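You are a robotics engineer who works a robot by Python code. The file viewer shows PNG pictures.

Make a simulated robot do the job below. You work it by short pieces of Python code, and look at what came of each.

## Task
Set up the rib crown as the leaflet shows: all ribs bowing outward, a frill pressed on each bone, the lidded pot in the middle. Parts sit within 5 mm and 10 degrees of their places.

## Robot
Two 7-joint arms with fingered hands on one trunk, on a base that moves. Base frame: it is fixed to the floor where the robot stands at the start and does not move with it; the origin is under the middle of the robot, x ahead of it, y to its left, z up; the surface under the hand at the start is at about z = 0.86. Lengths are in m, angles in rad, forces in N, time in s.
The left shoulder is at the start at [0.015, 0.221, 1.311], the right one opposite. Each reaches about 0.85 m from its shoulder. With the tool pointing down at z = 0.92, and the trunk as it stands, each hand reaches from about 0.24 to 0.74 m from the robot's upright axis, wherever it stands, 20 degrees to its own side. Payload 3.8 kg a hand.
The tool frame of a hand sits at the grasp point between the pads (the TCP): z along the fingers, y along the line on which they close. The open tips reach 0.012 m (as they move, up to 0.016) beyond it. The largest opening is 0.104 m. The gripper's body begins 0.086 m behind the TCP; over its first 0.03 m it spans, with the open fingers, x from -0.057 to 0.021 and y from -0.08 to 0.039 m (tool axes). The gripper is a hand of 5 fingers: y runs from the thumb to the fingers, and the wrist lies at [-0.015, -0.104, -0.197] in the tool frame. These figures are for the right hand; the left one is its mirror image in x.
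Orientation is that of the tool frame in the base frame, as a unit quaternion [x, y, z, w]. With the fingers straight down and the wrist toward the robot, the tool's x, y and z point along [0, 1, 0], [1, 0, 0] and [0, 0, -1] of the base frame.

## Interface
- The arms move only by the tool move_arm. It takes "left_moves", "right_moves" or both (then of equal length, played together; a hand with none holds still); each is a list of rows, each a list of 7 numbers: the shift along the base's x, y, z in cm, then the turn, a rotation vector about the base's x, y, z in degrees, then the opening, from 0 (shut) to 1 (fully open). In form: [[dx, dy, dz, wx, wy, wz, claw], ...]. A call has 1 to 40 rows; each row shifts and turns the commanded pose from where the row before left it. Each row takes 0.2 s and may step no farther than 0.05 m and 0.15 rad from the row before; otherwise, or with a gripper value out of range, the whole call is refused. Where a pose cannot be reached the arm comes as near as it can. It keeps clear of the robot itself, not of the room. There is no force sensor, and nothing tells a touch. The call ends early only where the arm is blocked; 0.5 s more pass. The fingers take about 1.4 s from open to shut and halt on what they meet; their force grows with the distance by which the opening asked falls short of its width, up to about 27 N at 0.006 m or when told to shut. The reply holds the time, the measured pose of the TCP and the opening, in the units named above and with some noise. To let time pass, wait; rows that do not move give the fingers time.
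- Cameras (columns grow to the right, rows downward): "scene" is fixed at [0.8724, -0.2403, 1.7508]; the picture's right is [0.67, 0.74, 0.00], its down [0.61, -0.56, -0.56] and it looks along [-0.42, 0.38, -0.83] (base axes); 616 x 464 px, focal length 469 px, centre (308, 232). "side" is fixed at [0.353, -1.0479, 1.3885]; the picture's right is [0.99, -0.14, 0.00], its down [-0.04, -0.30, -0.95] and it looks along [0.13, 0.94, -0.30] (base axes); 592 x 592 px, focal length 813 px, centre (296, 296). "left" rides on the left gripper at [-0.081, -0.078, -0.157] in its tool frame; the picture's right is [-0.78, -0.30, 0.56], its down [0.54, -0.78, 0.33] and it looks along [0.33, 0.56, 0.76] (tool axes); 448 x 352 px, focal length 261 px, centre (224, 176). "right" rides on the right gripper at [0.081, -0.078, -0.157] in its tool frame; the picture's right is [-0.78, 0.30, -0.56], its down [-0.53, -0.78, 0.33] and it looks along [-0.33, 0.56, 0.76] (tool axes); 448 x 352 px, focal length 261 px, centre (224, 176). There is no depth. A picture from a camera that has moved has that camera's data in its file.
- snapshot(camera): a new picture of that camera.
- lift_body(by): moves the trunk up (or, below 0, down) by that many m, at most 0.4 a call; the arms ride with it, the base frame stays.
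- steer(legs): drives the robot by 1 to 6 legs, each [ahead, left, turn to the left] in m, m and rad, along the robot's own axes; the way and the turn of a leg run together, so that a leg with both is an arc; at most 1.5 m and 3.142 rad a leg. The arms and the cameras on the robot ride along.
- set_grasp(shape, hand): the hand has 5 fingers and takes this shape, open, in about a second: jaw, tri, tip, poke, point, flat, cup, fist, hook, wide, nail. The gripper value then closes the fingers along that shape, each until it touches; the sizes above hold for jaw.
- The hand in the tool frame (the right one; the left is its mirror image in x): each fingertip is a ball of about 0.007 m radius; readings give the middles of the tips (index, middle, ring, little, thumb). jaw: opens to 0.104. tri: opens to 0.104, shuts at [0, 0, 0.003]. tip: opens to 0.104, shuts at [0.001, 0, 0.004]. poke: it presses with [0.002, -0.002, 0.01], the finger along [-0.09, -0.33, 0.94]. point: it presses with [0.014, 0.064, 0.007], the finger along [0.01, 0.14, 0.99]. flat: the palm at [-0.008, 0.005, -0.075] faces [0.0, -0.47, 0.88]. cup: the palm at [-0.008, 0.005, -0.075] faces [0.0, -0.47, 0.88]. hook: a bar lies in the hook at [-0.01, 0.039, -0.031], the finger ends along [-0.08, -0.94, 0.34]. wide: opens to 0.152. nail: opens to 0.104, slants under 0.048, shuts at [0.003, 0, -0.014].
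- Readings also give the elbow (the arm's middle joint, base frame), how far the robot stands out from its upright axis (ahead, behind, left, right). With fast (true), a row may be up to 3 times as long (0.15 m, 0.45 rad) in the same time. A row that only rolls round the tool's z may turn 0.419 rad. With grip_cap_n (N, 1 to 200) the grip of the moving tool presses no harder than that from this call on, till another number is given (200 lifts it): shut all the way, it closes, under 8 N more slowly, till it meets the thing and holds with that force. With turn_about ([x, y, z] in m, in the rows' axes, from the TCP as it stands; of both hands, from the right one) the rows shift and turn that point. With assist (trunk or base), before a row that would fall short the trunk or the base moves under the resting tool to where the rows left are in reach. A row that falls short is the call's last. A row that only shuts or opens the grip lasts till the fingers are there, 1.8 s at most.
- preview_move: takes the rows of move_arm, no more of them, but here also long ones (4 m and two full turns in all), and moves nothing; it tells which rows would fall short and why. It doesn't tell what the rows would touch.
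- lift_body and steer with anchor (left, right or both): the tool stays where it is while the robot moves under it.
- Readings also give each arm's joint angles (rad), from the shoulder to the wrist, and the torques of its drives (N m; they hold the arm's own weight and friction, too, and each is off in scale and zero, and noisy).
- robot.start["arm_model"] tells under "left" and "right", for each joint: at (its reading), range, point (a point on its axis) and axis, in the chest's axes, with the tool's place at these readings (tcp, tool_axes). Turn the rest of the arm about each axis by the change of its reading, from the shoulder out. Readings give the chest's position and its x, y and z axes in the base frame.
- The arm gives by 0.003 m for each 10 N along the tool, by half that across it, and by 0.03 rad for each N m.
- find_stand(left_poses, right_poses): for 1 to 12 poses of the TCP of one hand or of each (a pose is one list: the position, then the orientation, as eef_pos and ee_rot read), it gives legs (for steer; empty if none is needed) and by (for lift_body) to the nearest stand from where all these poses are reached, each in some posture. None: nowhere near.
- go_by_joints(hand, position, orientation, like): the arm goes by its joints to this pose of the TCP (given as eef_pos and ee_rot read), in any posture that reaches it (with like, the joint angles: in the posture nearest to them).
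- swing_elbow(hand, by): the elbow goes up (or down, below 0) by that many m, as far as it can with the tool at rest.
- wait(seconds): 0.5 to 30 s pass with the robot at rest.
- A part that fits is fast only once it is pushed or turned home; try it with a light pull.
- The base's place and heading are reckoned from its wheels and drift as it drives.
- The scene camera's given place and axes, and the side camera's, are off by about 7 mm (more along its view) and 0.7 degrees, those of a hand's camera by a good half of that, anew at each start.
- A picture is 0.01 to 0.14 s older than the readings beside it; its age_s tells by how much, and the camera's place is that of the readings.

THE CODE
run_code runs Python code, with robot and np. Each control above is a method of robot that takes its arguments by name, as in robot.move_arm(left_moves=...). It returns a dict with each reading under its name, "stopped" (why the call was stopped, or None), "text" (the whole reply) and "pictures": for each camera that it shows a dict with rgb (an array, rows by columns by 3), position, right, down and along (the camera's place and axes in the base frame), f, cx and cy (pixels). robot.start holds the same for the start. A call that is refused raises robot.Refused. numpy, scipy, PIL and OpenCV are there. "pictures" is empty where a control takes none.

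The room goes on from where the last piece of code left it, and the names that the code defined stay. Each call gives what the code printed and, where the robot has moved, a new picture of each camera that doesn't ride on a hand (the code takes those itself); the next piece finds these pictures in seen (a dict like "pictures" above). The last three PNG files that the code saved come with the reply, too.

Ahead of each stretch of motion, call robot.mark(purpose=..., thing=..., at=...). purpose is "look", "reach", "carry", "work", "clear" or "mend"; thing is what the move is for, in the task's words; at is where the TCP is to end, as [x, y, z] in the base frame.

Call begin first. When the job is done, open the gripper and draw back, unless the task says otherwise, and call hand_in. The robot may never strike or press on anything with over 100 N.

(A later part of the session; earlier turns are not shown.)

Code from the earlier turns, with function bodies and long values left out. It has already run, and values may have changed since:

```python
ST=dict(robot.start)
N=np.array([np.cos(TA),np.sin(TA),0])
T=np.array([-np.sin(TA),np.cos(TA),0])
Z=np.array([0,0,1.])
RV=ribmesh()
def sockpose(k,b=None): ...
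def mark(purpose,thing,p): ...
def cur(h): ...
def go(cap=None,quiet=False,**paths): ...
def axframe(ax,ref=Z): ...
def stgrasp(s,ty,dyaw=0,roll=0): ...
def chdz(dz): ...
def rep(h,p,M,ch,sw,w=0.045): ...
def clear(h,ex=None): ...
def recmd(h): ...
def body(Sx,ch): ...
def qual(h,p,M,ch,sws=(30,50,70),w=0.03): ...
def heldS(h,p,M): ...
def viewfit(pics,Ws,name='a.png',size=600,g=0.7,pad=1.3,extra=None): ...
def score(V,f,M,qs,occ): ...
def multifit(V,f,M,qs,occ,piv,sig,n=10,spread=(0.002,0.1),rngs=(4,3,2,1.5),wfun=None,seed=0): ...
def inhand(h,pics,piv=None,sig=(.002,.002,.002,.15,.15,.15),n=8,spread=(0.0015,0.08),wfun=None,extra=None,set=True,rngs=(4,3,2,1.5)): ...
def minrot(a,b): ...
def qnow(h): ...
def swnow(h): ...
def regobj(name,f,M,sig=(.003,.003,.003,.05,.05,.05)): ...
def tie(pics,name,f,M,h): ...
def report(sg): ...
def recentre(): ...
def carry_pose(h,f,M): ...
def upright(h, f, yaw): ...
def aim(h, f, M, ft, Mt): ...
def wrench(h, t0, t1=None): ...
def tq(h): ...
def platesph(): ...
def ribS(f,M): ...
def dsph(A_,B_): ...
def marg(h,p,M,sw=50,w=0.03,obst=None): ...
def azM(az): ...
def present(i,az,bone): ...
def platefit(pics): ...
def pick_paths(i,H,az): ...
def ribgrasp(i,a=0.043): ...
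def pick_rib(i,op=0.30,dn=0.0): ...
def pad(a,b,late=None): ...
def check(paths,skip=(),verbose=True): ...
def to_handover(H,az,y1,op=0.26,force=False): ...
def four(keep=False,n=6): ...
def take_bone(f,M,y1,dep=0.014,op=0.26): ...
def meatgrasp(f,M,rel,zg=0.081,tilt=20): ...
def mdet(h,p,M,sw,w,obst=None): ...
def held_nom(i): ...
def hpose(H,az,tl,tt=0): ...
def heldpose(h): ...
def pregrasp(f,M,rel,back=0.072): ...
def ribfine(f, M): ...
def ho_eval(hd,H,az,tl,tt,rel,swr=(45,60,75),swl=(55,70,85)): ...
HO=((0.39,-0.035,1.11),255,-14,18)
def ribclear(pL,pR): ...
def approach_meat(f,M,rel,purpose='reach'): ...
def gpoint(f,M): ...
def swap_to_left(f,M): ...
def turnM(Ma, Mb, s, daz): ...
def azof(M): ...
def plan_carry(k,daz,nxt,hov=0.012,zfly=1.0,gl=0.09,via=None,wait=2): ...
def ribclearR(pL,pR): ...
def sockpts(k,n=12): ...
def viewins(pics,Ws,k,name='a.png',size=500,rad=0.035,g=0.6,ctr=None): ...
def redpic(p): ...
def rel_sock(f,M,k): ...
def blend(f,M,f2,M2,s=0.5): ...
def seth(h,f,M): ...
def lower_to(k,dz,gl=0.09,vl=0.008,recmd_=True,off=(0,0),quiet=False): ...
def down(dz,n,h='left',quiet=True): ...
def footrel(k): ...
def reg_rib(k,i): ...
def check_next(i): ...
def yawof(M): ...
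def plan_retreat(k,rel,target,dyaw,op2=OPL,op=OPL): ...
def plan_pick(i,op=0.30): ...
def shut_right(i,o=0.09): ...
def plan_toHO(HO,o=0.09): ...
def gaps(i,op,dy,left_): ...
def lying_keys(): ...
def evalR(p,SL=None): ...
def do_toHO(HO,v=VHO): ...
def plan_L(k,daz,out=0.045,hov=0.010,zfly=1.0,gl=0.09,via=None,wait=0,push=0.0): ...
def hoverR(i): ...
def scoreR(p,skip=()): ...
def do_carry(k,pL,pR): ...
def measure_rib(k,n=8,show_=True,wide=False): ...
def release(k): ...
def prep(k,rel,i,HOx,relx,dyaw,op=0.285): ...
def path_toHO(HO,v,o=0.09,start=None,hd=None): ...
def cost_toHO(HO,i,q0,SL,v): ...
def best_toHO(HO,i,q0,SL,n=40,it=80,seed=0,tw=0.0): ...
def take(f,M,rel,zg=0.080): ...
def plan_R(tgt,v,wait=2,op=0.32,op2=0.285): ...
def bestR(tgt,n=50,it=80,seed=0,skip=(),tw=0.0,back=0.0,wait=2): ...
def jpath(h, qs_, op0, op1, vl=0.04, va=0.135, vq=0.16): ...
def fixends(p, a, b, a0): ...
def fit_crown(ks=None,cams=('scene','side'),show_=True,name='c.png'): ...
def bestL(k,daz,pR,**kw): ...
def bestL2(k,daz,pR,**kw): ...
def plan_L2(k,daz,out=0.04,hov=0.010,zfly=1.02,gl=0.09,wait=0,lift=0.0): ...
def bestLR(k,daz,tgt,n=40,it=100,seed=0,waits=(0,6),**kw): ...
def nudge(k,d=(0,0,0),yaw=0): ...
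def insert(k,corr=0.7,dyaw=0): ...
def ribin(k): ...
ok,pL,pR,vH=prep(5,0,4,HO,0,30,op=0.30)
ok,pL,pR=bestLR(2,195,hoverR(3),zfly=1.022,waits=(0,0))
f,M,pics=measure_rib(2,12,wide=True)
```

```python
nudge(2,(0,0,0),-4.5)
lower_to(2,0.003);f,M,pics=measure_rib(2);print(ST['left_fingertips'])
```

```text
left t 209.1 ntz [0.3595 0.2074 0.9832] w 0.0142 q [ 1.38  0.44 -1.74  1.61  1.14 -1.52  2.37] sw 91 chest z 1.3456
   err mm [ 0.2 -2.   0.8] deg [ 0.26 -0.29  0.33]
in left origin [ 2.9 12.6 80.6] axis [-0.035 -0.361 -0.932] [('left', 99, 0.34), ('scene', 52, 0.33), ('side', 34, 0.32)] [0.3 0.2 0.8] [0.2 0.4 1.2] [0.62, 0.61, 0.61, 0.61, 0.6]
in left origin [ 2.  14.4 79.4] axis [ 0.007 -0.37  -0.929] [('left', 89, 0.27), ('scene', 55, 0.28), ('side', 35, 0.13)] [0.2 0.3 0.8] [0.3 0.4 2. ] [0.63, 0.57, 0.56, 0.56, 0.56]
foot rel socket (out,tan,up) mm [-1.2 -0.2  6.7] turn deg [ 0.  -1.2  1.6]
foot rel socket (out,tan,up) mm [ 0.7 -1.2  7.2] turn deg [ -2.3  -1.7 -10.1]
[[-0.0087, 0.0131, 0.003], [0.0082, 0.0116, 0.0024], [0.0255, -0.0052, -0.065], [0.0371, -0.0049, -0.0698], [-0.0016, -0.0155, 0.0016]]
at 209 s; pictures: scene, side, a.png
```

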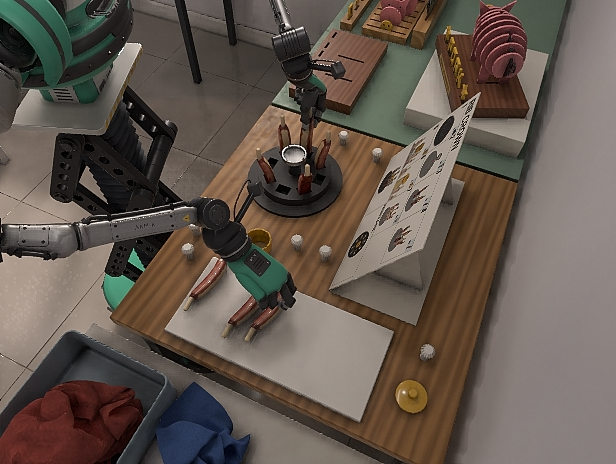

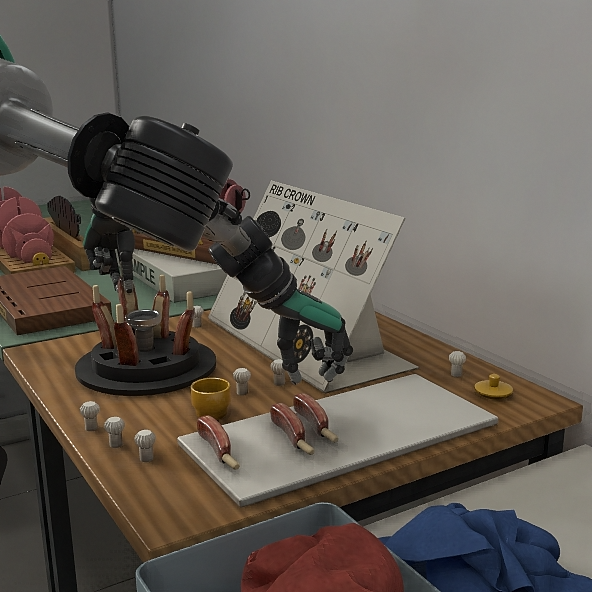

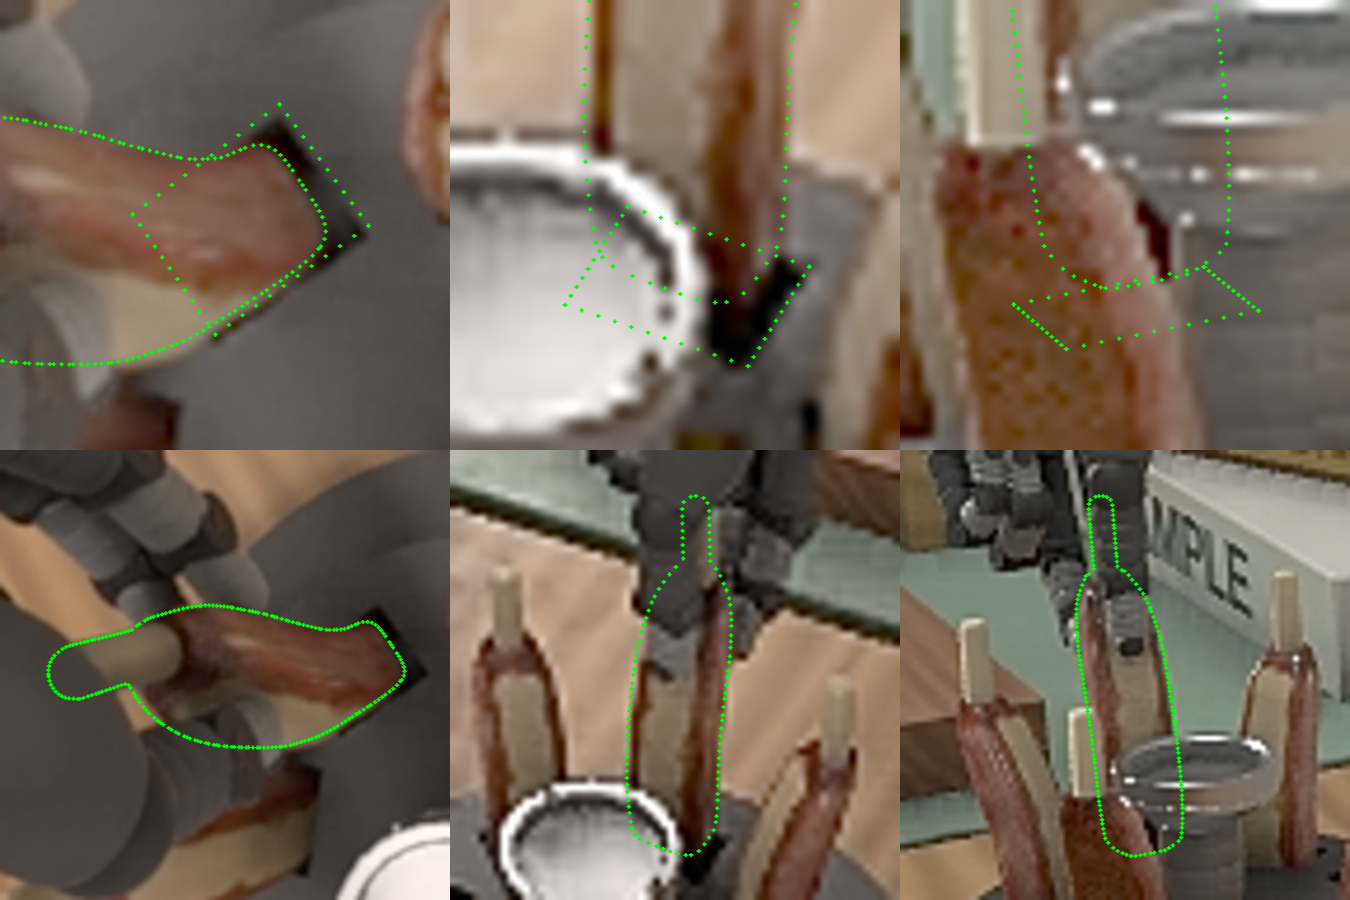

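```python
if insert(2,0.3):
    release(2);check_next(3)
else: f,M,pics=measure_rib(2)
```

```text
[-0.8  0.9 -5.4] (array([0.6, 0. , 1.2]), array([0.05, 0.29, 0.07]))
[ -0.7  -1.4 -23.2] (array([ -3. ,   0.9, -11.1]), array([-0.46, -0.26, -0.11])) [[-0.0081, 0.0134, 0.0033], [0.0101, 0.0119, 0.0038], [0.0255, -0.0052, -0.065], [0.0371, -0.0049, -0.0698], [-0.0004, -0.0152, 0.0015]]
right 212.2 92 med 0.35 | scene 212.2 47 med 0.32 | 
rib 3 moved [ 0.4  1.1 -5.4] [0.3 0.3 3.9]
at 212 s; pictures: scene, side, b.png
```

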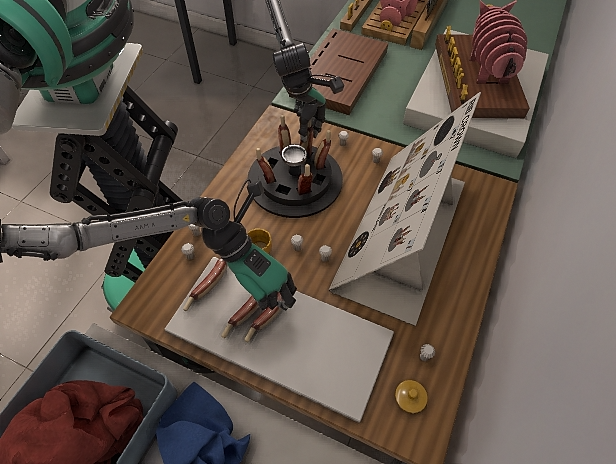

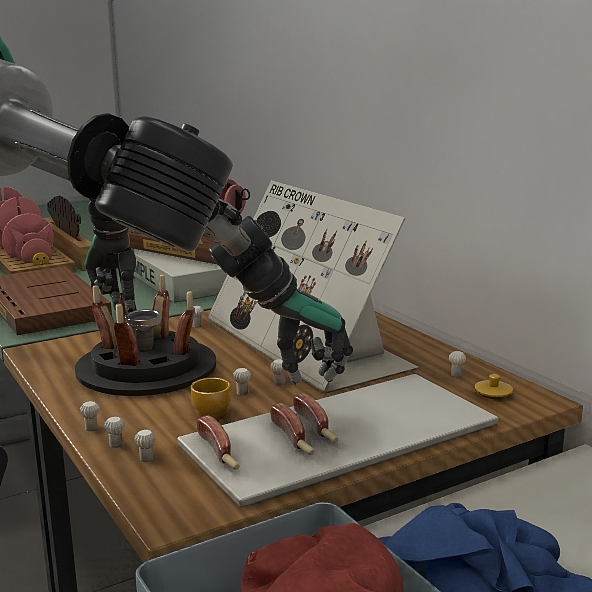

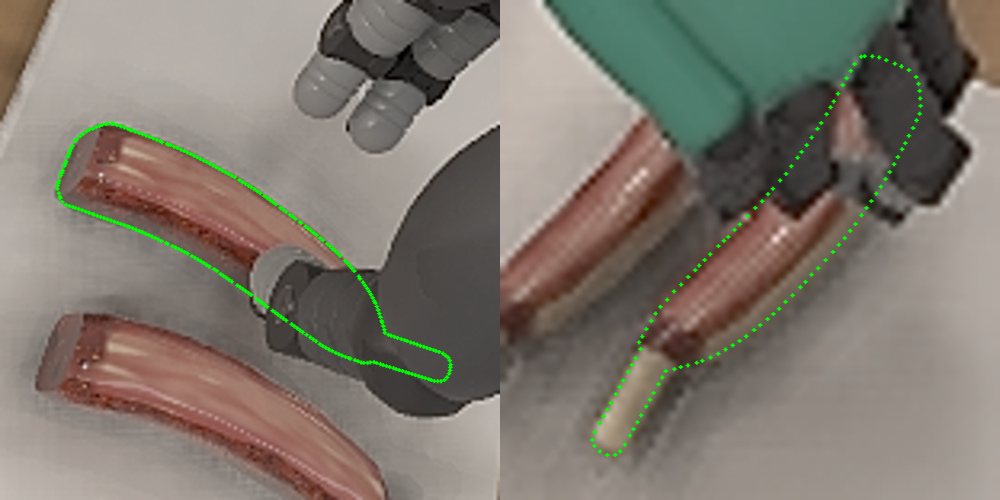

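```python
ok,pL,pR,vH=prep(2,0,3,HO,0,-195,op=0.272);print(ok)
if ok:
    mark('reach','rib',pR[-1][0]);go(left=pL,right=pR);shut_right(3)
    ps=fit_crown()
    f,M=do_toHO(HO,vH)
```

```text
to neighbours 0.0014
left to its rib [0.005 0.009 0.018 0.02  0.026 0.037] gaps (3.5, [2.6])
left 29 {'parts': (0.021, 0), 'jm': (0.449, 4)} [ 1.58  0.17 -1.46  1.58  1.74 -1.07 -0.81] 86
right 29 {'table': (0.022, 28), 'jm': (0.534, 0)} [ 0.39  1.25 -0.99  1.84  0.35 -0.94  1.48] 93
  hands apart min 0.074 at 24
(0.018500000000000003, 0.048, np.float64(0.035), 21, {'table': (0.035, 0), 'parts': (0.024, 20), 'jm': (0.393, 20), '-err': (-0.0, 20), '-dq': (-0.12, 3)}, array([ 0.49,  1.03, -1.53,  2.12, -1.33, -1.3 ,  0.22])) [-0.    0.04  0.43  0.02  0.    0.88  0.08  0.05  0.    0.    0.  ]
True
left t 218.7 ntz [ 0.3678 -0.0328  1.1865] w 0.0439 q [ 1.57  0.16 -1.45  1.58  1.73 -1.09 -0.8 ] sw 85 chest z 1.3438
   err mm [ 0.1 -2.9  3.6] deg [-0.12  0.25  0.06]
right t 218.7 ntz [ 0.4791 -0.2101  0.8896] w 0.0287 q [ 0.38  1.24 -0.98  1.84  0.35 -0.94  1.48] sw 93 chest z 1.3438
   err mm [-0.2  1.2 -2. ] deg [-0.06  0.1  -0.02]
width 0.0164 [[0.0093, 0.0162, 0.0047], [-0.0088, 0.0163, 0.0035], [-0.025, -0.0064, -0.0573], [-0.0358, -0.0077, -0.0639], [0.0003, -0.0156, 0.003]]
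1 foot [  0.1  -0.  -27.1] turn [-0.7 -0.  -1.2] tip [ 21.3   1.2 103.3] sig z 1.2
7 foot [ -0.1   0.3 -23.6] turn [-0.4 -0.2 -2.1] tip [ 20.7   0.5 106.9] sig z 1.0
3 foot [  0.1  -0.2 -25. ] turn [-0.  -0.7 -2.8] tip [ 19.9  -1.2 105.6] sig z 0.5
5 foot [ -0.5   0.1 -24.1] turn [-0.7  0.4 -1.7] tip [ 21.8   1.1 106.1] sig z 0.7
2 foot [ -0.3   0.7 -25.6] turn [-0.1 -0.5 -0.7] tip [ 19.9   0.7 105. ] sig z 2.2
right 21 {'table': (0.035, 0), 'parts': (0.024, 20), 'jm': (0.399, 20)} [ 0.49  1.03 -1.53  2.11 -1.33 -1.29  0.22] 77
  held clear [0.029 0.063 0.066 0.068 0.072 0.079 0.094 0.1   0.108 0.103 0.103]
  hands apart min 0.027 at 20
rib to left hand 0.025
right t 224.2 ntz [ 0.4003 -0.0356  1.0683] w 0.0142 q [ 0.48  1.02 -1.52  2.11 -1.34 -1.29  0.22] sw 77 chest z 1.3444
   err mm [ 0.2  1.4 -2.5] deg [-0.33 -0.02 -0.22]
in right origin [41.2 -5.7  2.6] axis [-0.985  0.169  0.026] [('right', 134, 0.41), ('left', 74, 0.35), ('scene', 116, 0.36), ('side', 0, 0)] [0.2 0.1 0.2] [0.3 0.2 0.7] [0.62, 0.62, 0.62, 0.62, 0.61]
[[0.0079, 0.0142, 0.0045], [-0.0086, 0.0151, 0.0033], [-0.0249, -0.0043, -0.0664], [-0.0372, -0.0058, -0.0703], [0.0003, -0.0156, 0.003]]
at 224 s; pictures: scene, side, c.png, a.png
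```

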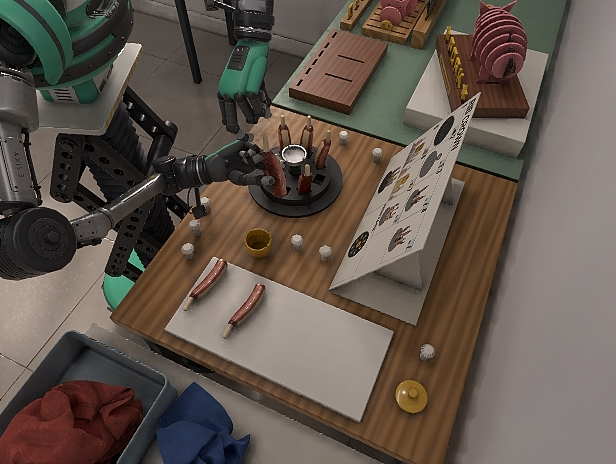

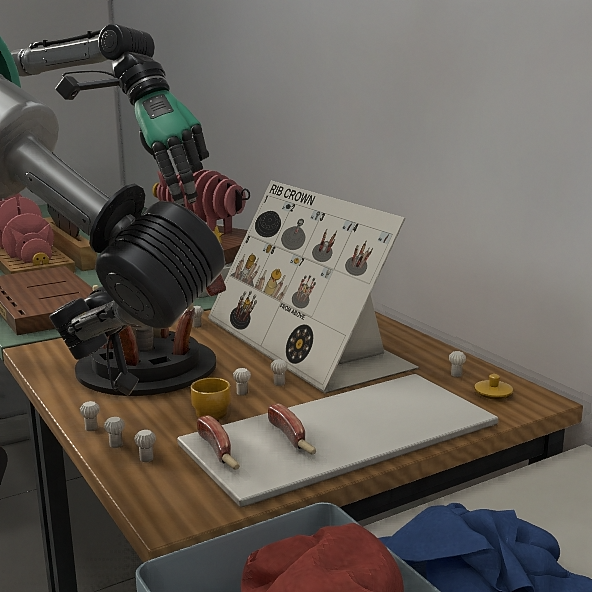

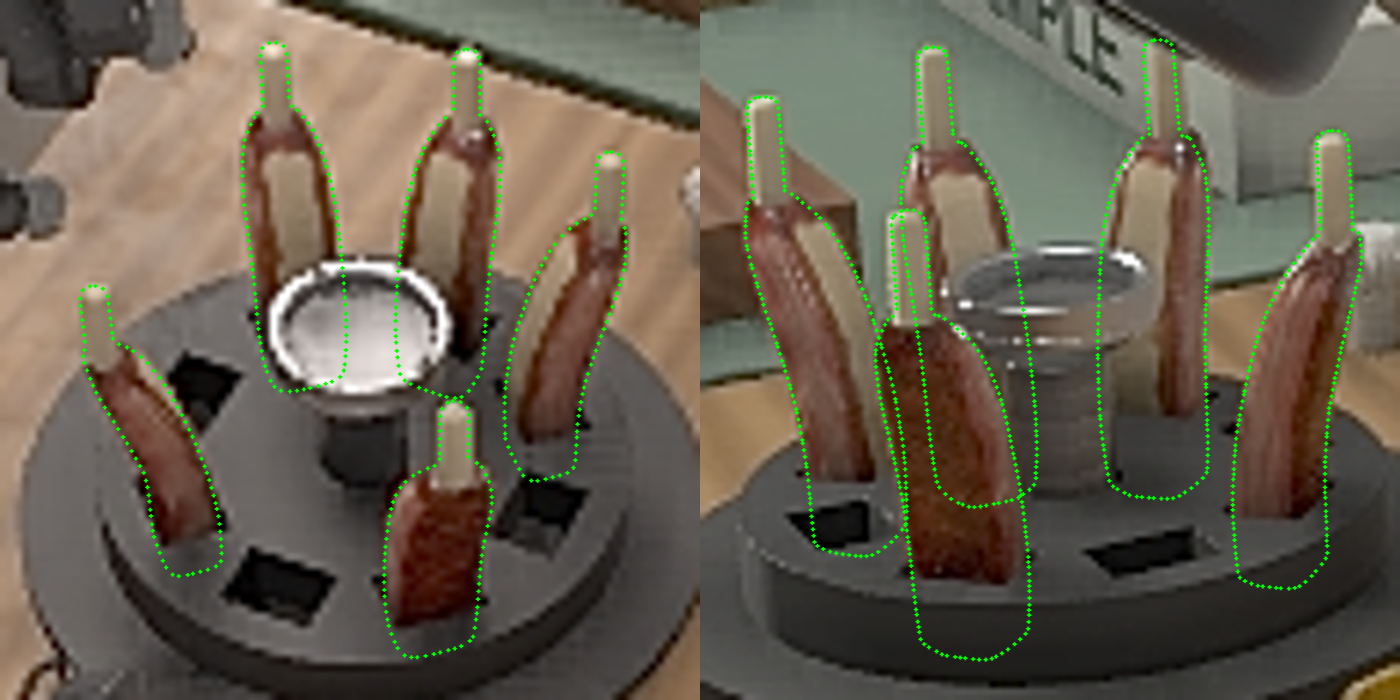

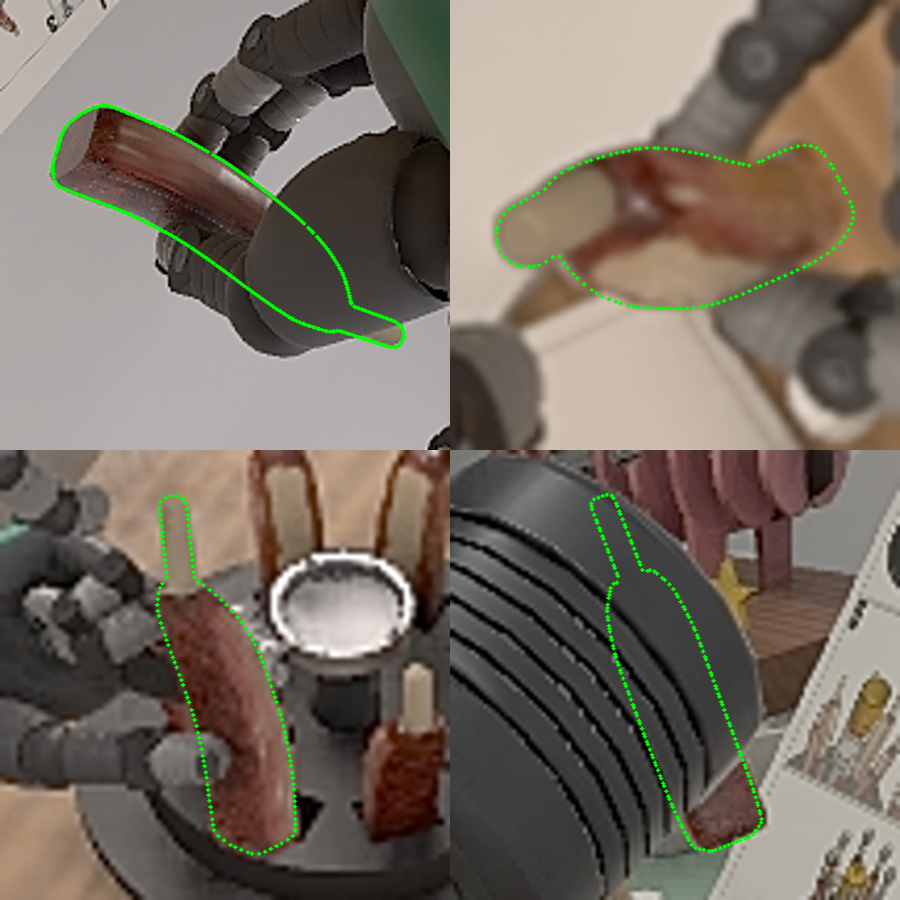

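```python
f,M=take(f,M,0,0.079)
ok,pL,pR=bestLR(0,105,hoverR(2),zfly=1.02,waits=(0,0))
if ok:
    do_carry(0,pL,pR);f,M,pics=measure_rib(0,12,wide=True)
```

```text
[0.0243 0.014  0.0116 0.0097 0.0063 0.0041] right 0.021
in right origin [41.2 -4.2  3.3] axis [-0.991  0.135  0.021] [('right', 140, 0.32), ('left', 79, 0.36), ('scene', 52, 0.35)] [0.1 0.1 0.1] [0.3 0.2 0.8] [0.66, 0.66, 0.66, 0.35]
grasp point [0.5 3.5 0. ]
width 0.0172 [[-0.0107, 0.0148, 0.0026], [0.01, 0.0144, 0.003], [0.0247, -0.0075, -0.0617], [0.0366, -0.0075, -0.0669], [-0.0005, -0.0128, 0.0011]]
in right origin [40.5 -5.8  3.9] axis [-0.984  0.18   0.006] [('right', 120, 0.25), ('left', 58, 0.26), ('scene', 54, 0.2), ('side', 3, 0.27)] [0.2 0.1 0.2] [0.3 0.4 0.7] [0.7, 0.7, 0.52, 0.46]
grasp point [0.6 0.3 0.3]
(0.034, 22, {'parts': (0.024, 0), 'jm': (0.271, 5), '-err': (-0.0, 21), '-dq': (-0.117, 16)}, array([ 0.35,  1.49, -0.98,  2.12,  0.39, -0.97,  1.6 ])) 0.024 [0.081 0.007 0.025 0.18  0.009 0.033 0.65  0.055 0.568]
left 22 {'parts': (0.035, 21), 'jm': (0.333, 2)} [ 1.47  0.16 -1.84  1.22  1.37 -1.04  0.81] 100
  held clear [0.108 0.126 0.111 0.082 0.053 0.029 0.017 0.024 0.043 0.021 0.007]
right 22 {'parts': (0.024, 0), 'jm': (0.271, 5)} [ 0.35  1.49 -0.98  2.12  0.39 -0.97  1.6 ] 102
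  hands apart min 0.003 at 0
True [0.006 0.018 0.035 0.025 0.025 0.039 0.054 0.073 0.087 0.101 0.118 0.138 0.16  0.166]
0.0166 [[-0.0089, 0.0155, 0.0027], [0.01, 0.0144, 0.003], [0.0262, -0.0056, -0.0646], [0.0366, -0.006, -0.0697], [-0.0005, -0.0128, 0.0011]]
left t 233.6 ntz [0.4331 0.1311 0.9859] w 0.0172 q [ 1.48  0.17 -1.85  1.23  1.37 -1.04  0.81] sw 100 chest z 1.3461
   err mm [-1.2  1.8 -1.9] deg [ 0.28  0.08 -0.25]
right t 233.6 ntz [ 0.4335 -0.2222  0.9466] w 0.0284 q [ 0.35  1.49 -0.97  2.13  0.39 -0.97  1.59] sw 102 chest z 1.3461
   err mm [-0.2  1.8 -0. ] deg [ 0.06 -0.1   0.37]
0.0172 [[-0.0071, 0.015, 0.0029], [0.01, 0.0144, 0.003], [0.0262, -0.0056, -0.0646], [0.0366, -0.006, -0.0697], [0.0015, -0.0137, 0.0018]]
in left origin [ 5.1 15.1 77.4] axis [-0.026 -0.341 -0.94 ] [('left', 91, 0.31), ('scene', 52, 0.25), ('side', 32, 0.38)] [0.2 0.4 0.7] [0.4 0.2 1.3] [0.61, 0.6, 0.6, 0.6, 0.59]
in left origin [ 4.3 15.2 77.5] axis [-0.031 -0.353 -0.935] [('left', 92, 0.47), ('scene', 56, 0.37), ('side', 35, 0.4)] [0.2 0.4 0.7] [0.4 0.2 1.4] [0.52, 0.51, 0.51, 0.51, 0.5]
foot rel socket (out,tan,up) mm [-2.1  5.2 11.7] turn deg [0.7 0.6 9.6]
foot rel socket (out,tan,up) mm [-1.9  4.4 11.6] turn deg [ 0.9 -0.2  8.9]
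at 234 s; pictures: scene, side, a.png
```

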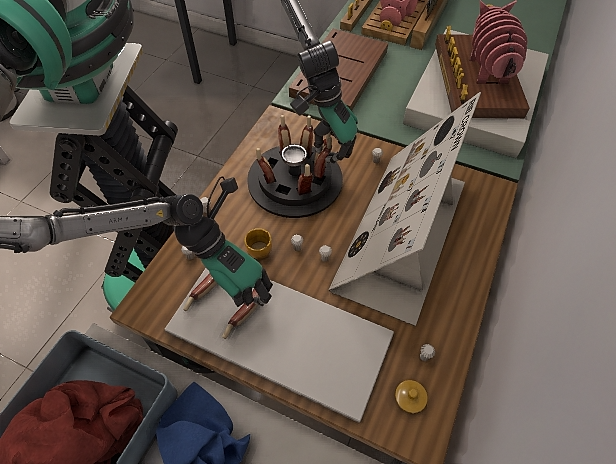

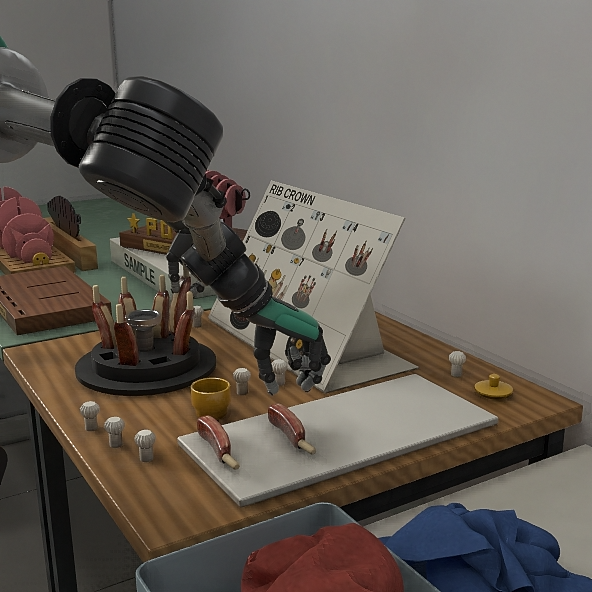

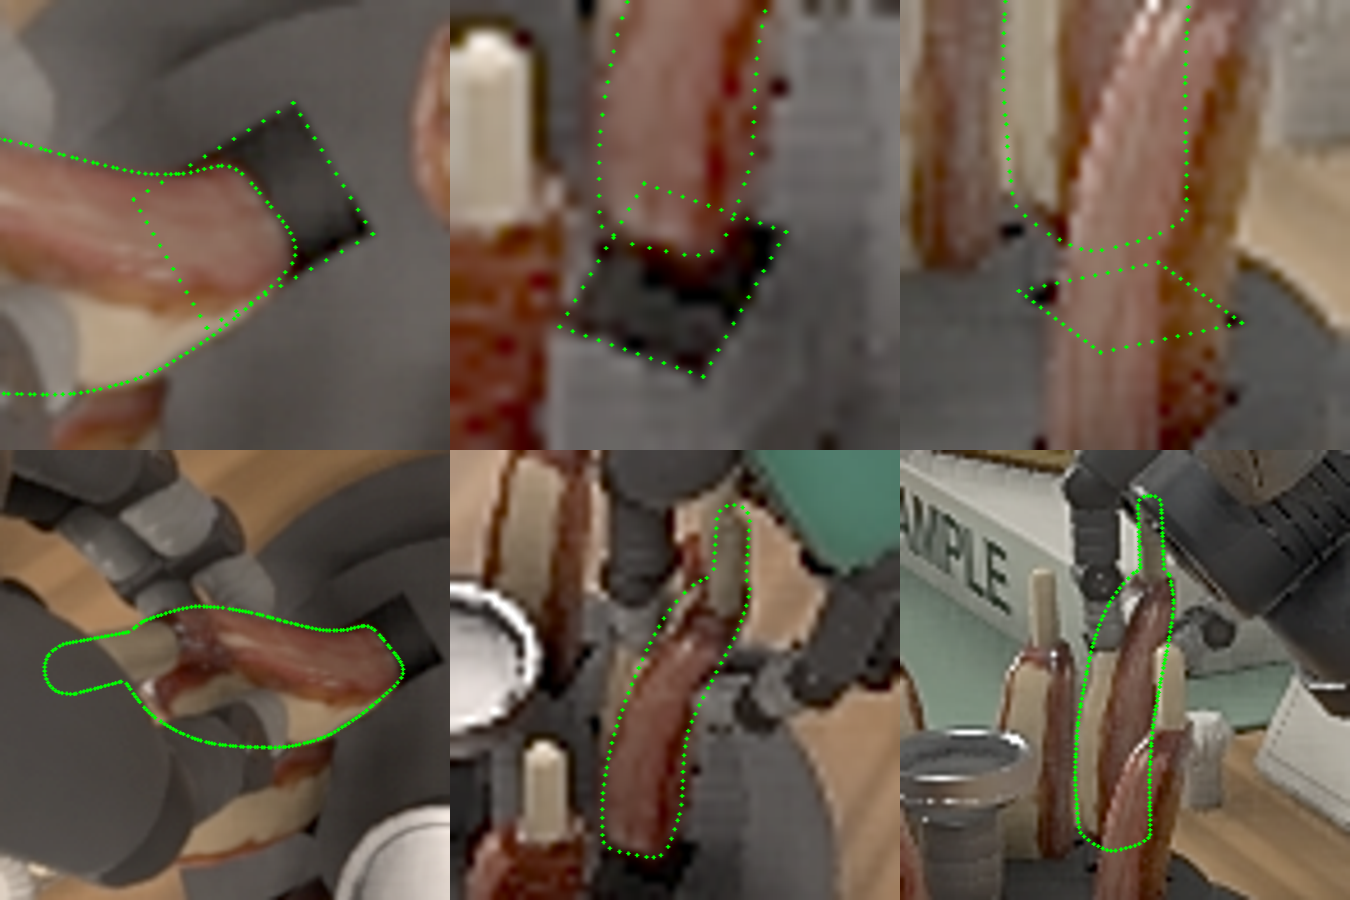

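```python
nudge(0,(0.4,0,0),-4)
lower_to(0,0.0035);f,M,pics=measure_rib(0);print(ST['left_fingertips'])
```

```text
left t 234.7 ntz [0.4342 0.1258 0.9781] w 0.0172 q [ 1.45  0.16 -1.84  1.2   1.38 -1.    0.7 ] sw 99 chest z 1.3463
   err mm [ 0.2 -0.3  0.3] deg [-0.22 -0.17  0.07]
in left origin [ 0.3 14.7 78.3] axis [ 0.032 -0.334 -0.942] [('left', 105, 0.37), ('scene', 40, 0.36), ('side', 32, 0.15)] [0.1 0.4 0.8] [0.4 0.2 1.1] [0.56, 0.56, 0.56, 0.56, 0.55]
in left origin [ 3.3 16.1 76.1] axis [-0.028 -0.365 -0.93 ] [('left', 98, 0.37), ('scene', 51, 0.54), ('side', 30, 0.13)] [0.2 0.4 0.9] [0.3 0.2 1.2] [0.55, 0.54, 0.54, 0.53, 0.53]
foot rel socket (out,tan,up) mm [-1.1 -5.1  3.2] turn deg [-3.6  0.8 -3. ]
foot rel socket (out,tan,up) mm [ 1.1 -2.3  4.6] turn deg [-0.3 -1.4 -0.6]
[[-0.0071, 0.015, 0.0029], [0.01, 0.0144, 0.003], [0.0262, -0.0056, -0.0646], [0.0366, -0.006, -0.0697], [0.0015, -0.0137, 0.0018]]
at 235 s; pictures: scene, side, a.png
```

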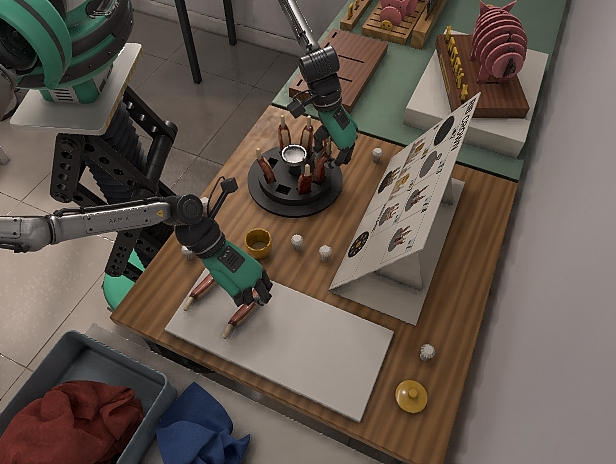

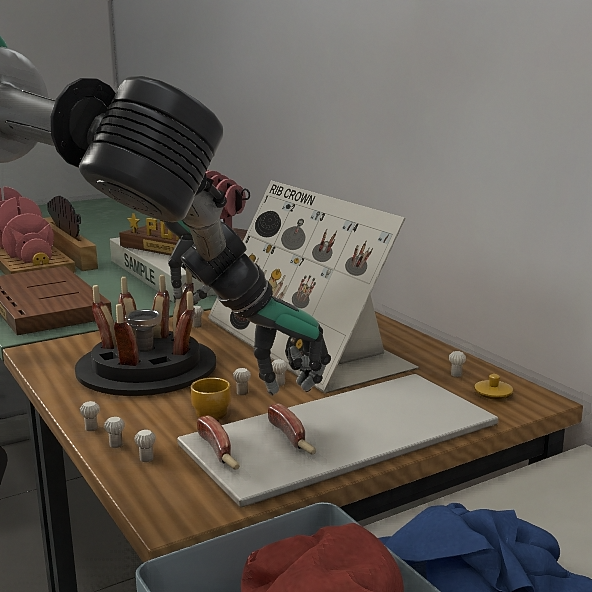

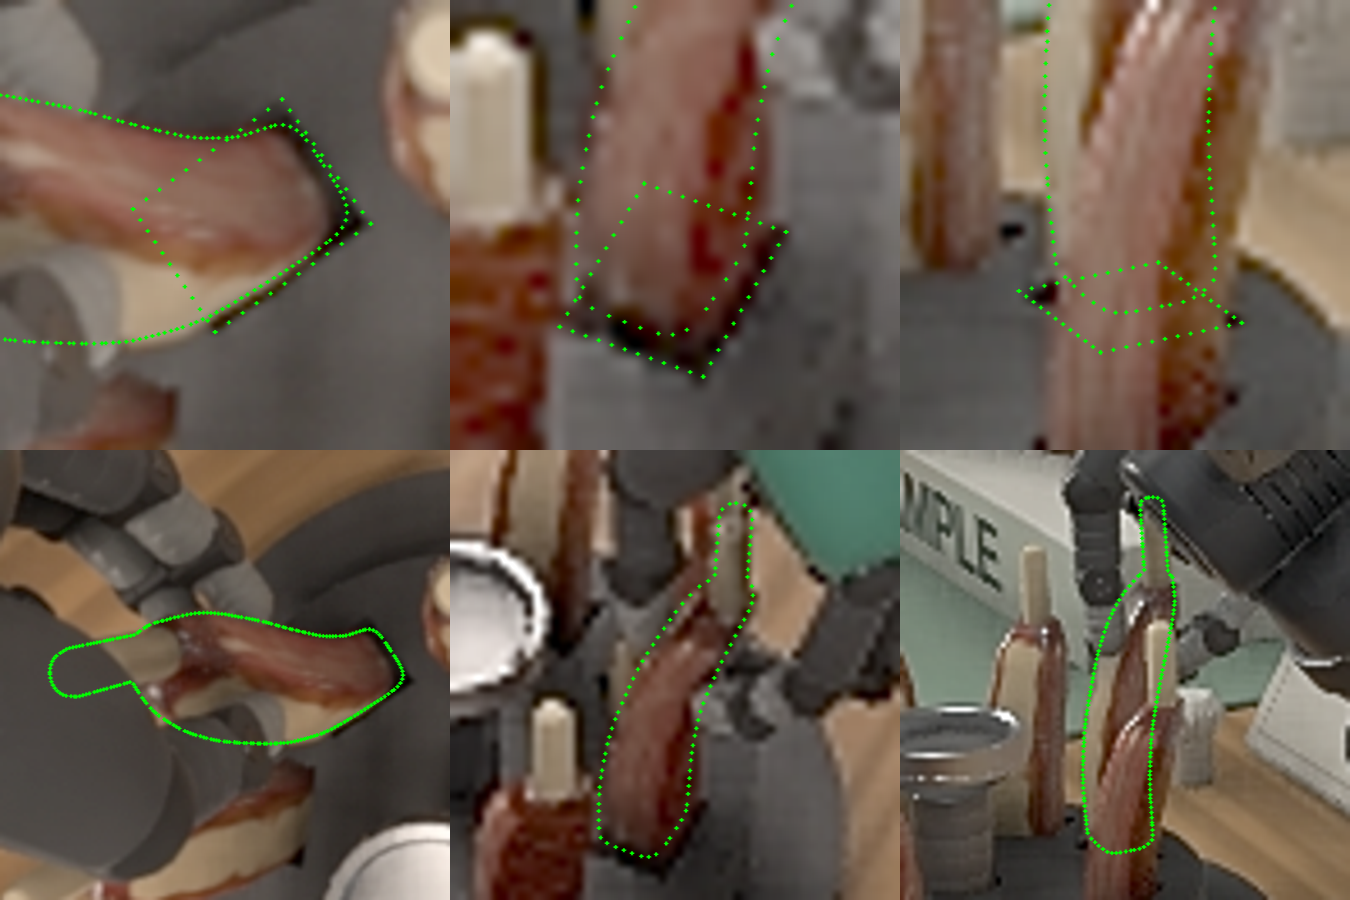

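```python
fs,Ms=sockpose(0);seth('left',fs+Z*0.0038+N*0.0002-T*0.0003,Ms);f,M=heldpose('left')
viewins(pics,[f+RV@M.T],0,'a.png',g=0.5,size=550)
```

```text
at 235 s; pictures: a.png
```

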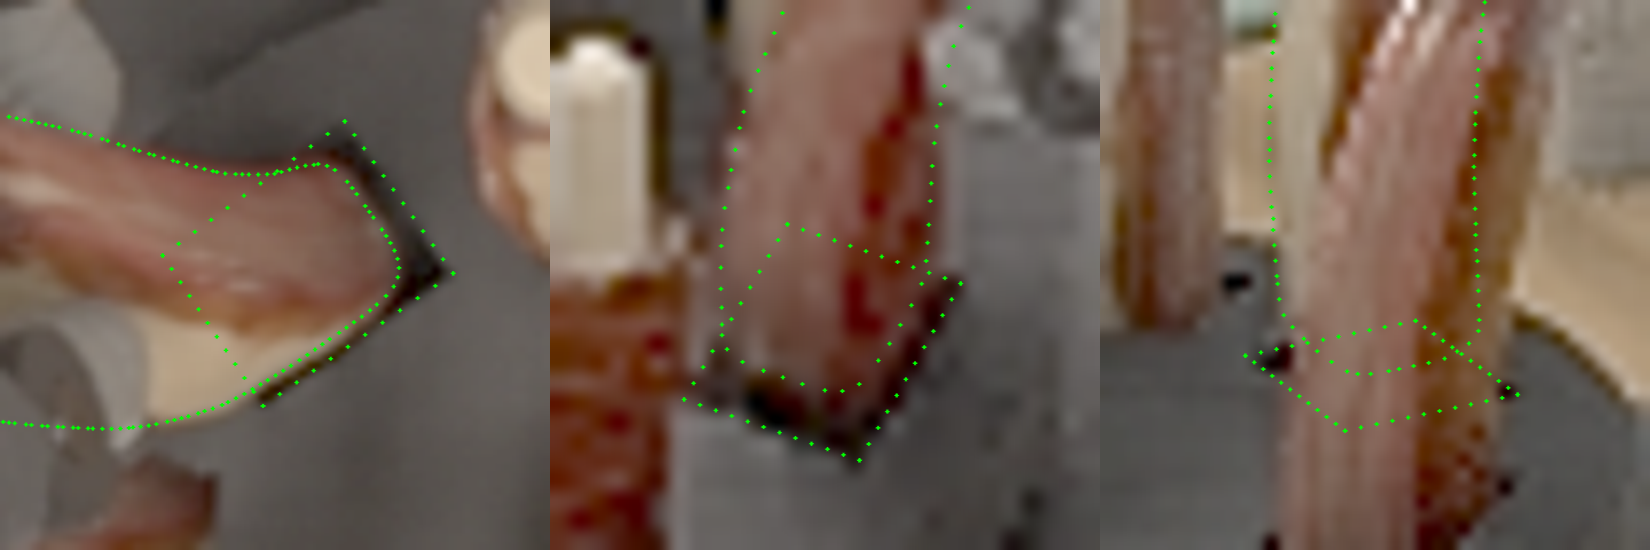

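```python
nudge(0,(0.7,0,0))
if insert(0,0.6):
    release(0);check_next(2)
else: f,M,pics=measure_rib(0)
```

```text
[-0.2 -1.9 -7.7] (array([-0.3,  0.1,  0.9]), array([0.11, 0.04, 0.03]))
[  1.8  -0.4 -23.3] (array([  1.4,  -0.9, -10.5]), array([0.39, 0.24, 0.04])) [[-0.0079, 0.0139, 0.003], [0.0094, 0.0139, 0.0032], [0.0262, -0.0056, -0.0646], [0.0366, -0.006, -0.0697], [0.0016, -0.0132, 0.0024]]
right 237.6 95 med 0.40 | scene 237.6 42 med 0.24 | 
rib 2 moved [-4.5 -0.  52.7] [0.3 0.3 4.1]
at 238 s; pictures: scene, side, b.png
```

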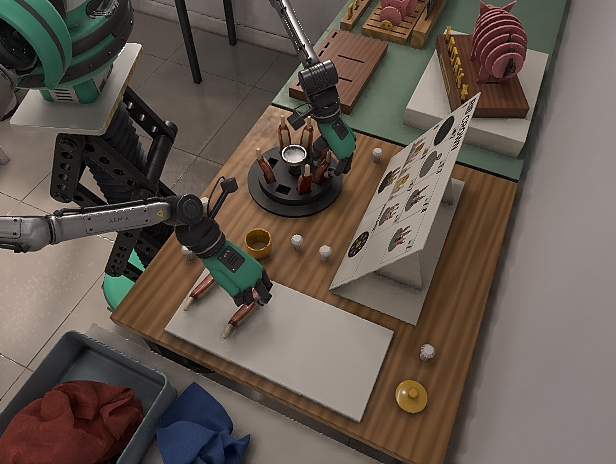

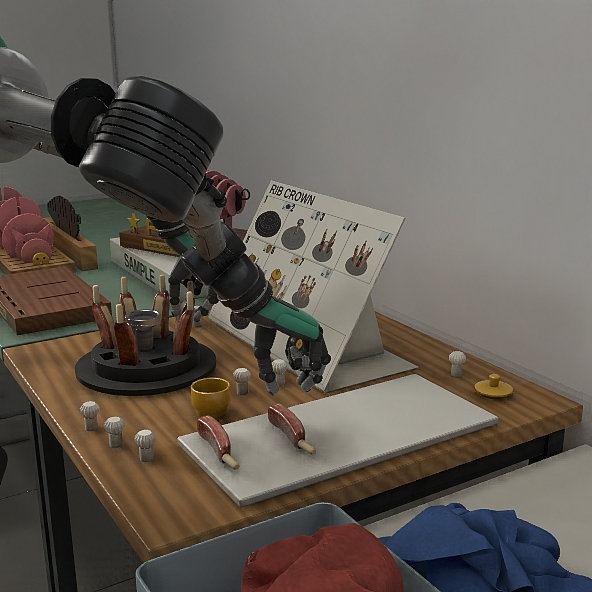

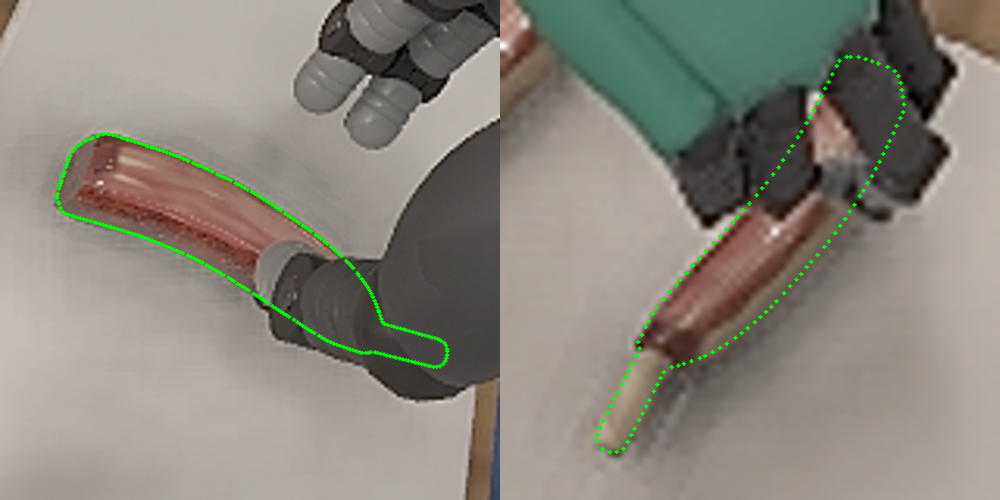

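```python
ok,pL,pR,vH=prep(0,0,2,HO,0,-105,op=0.30);print(ok)
if ok:
    mark('reach','rib',pR[-1][0]);go(left=pL,right=pR);shut_right(2)
    ps=fit_crown()
    f,M=do_toHO(HO,vH)
```

```text
to neighbours 0.0545
left to its rib [0.008 0.011 0.018 0.029 0.05  0.066] gaps (5.0, [])
left 18 {'parts': (0.018, 0), 'jm': (0.538, 0)} [ 1.59  0.17 -1.48  1.58  1.75 -1.06 -0.81] 87
right 18 {'table': (0.022, 17), 'jm': (0.388, 12)} [ 0.3   1.38 -1.02  1.99  0.25 -0.89  1.61] 102
  hands apart min 0.080 at 13
(0.018500000000000003, 0.044, np.float64(0.035), 21, {'table': (0.035, 0), 'parts': (0.024, 20), 'jm': (0.395, 3), '-err': (-0.0, 20), '-dq': (-0.113, 7)}, array([ 0.43,  1.03, -1.47,  2.12, -1.35, -1.27,  0.21])) [-0.    0.04  0.43  0.02  0.    0.88  0.08  0.05  0.    0.    0.  ]
True
left t 241.9 ntz [ 0.3689 -0.0304  1.1816] w 0.0431 q [ 1.57  0.16 -1.47  1.58  1.73 -1.07 -0.81] sw 86 chest z 1.3492
   err mm [ 1.2 -0.5 -1.3] deg [0.05 0.45 0.08]
right t 241.9 ntz [ 0.4323 -0.2208  0.8907] w 0.0284 q [ 0.29  1.37 -1.02  1.98  0.25 -0.89  1.6 ] sw 101 chest z 1.3492
   err mm [ 0.4  1.5 -0.9] deg [-0.02  0.26 -0.27]
width 0.0136 [[0.0086, 0.0139, 0.0046], [-0.0094, 0.0147, 0.0038], [-0.0248, -0.007, -0.0605], [-0.0359, -0.0071, -0.066], [0.0003, -0.0158, 0.0037]]
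1 foot [  0.2   0.4 -24.9] turn [ 0.9 -0.4 -2.2] tip [ 20.5  -2.3 105.6] sig z 0.5
7 foot [ -0.6   0.5 -23.7] turn [-0.2 -0.2 -1. ] tip [ 20.1   0.6 106.8] sig z 2.1
3 foot [  0.1  -0.2 -24.9] turn [ 0.  -0.7 -2.7] tip [ 19.9  -1.3 105.7] sig z 0.5
5 foot [ -0.5   0.1 -24.4] turn [-0.7  0.3 -1.6] tip [ 21.6   1.1 105.9] sig z 0.7
2 foot [ -0.4   0.5 -24.6] turn [-0.  -0.9 -0.9] tip [ 19.    0.3 106.1] sig z 0.5
0 foot [ -0.7  -0.1 -23.4] turn [ 0.9 -0.8 -2.5] tip [ 18.8  -3.  107.3] sig z 2.3
right 21 {'table': (0.035, 0), 'parts': (0.023, 20), 'jm': (0.406, 3)} [ 0.43  1.01 -1.47  2.09 -1.36 -1.28  0.23] 75
  held clear [0.028 0.062 0.065 0.067 0.071 0.085 0.094 0.095 0.105 0.102 0.104]
  hands apart min 0.022 at 18
rib to left hand 0.025
right t 247.9 ntz [ 0.397  -0.0362  1.0699] w 0.0128 q [ 0.44  1.02 -1.49  2.1  -1.35 -1.29  0.22] sw 75 chest z 1.3472
   err mm [-2.2  0.1 -0.2] deg [ 0.27  0.18 -0.04]
in right origin [41.5 -5.9  5.7] axis [-0.985  0.175  0.003] [('right', 122, 0.4), ('left', 81, 0.35), ('scene', 118, 0.28), ('side', 4, 0.79)] [0.2 0.1 0.2] [0.3 0.2 0.7] [0.66, 0.66, 0.66, 0.66, 0.65]
[[0.0086, 0.0139, 0.0046], [-0.0094, 0.0147, 0.0038], [-0.0247, -0.0035, -0.0649], [-0.0375, -0.006, -0.0701], [-0.0006, -0.0171, 0.0027]]
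at 248 s; pictures: scene, side, c.png, a.png
```

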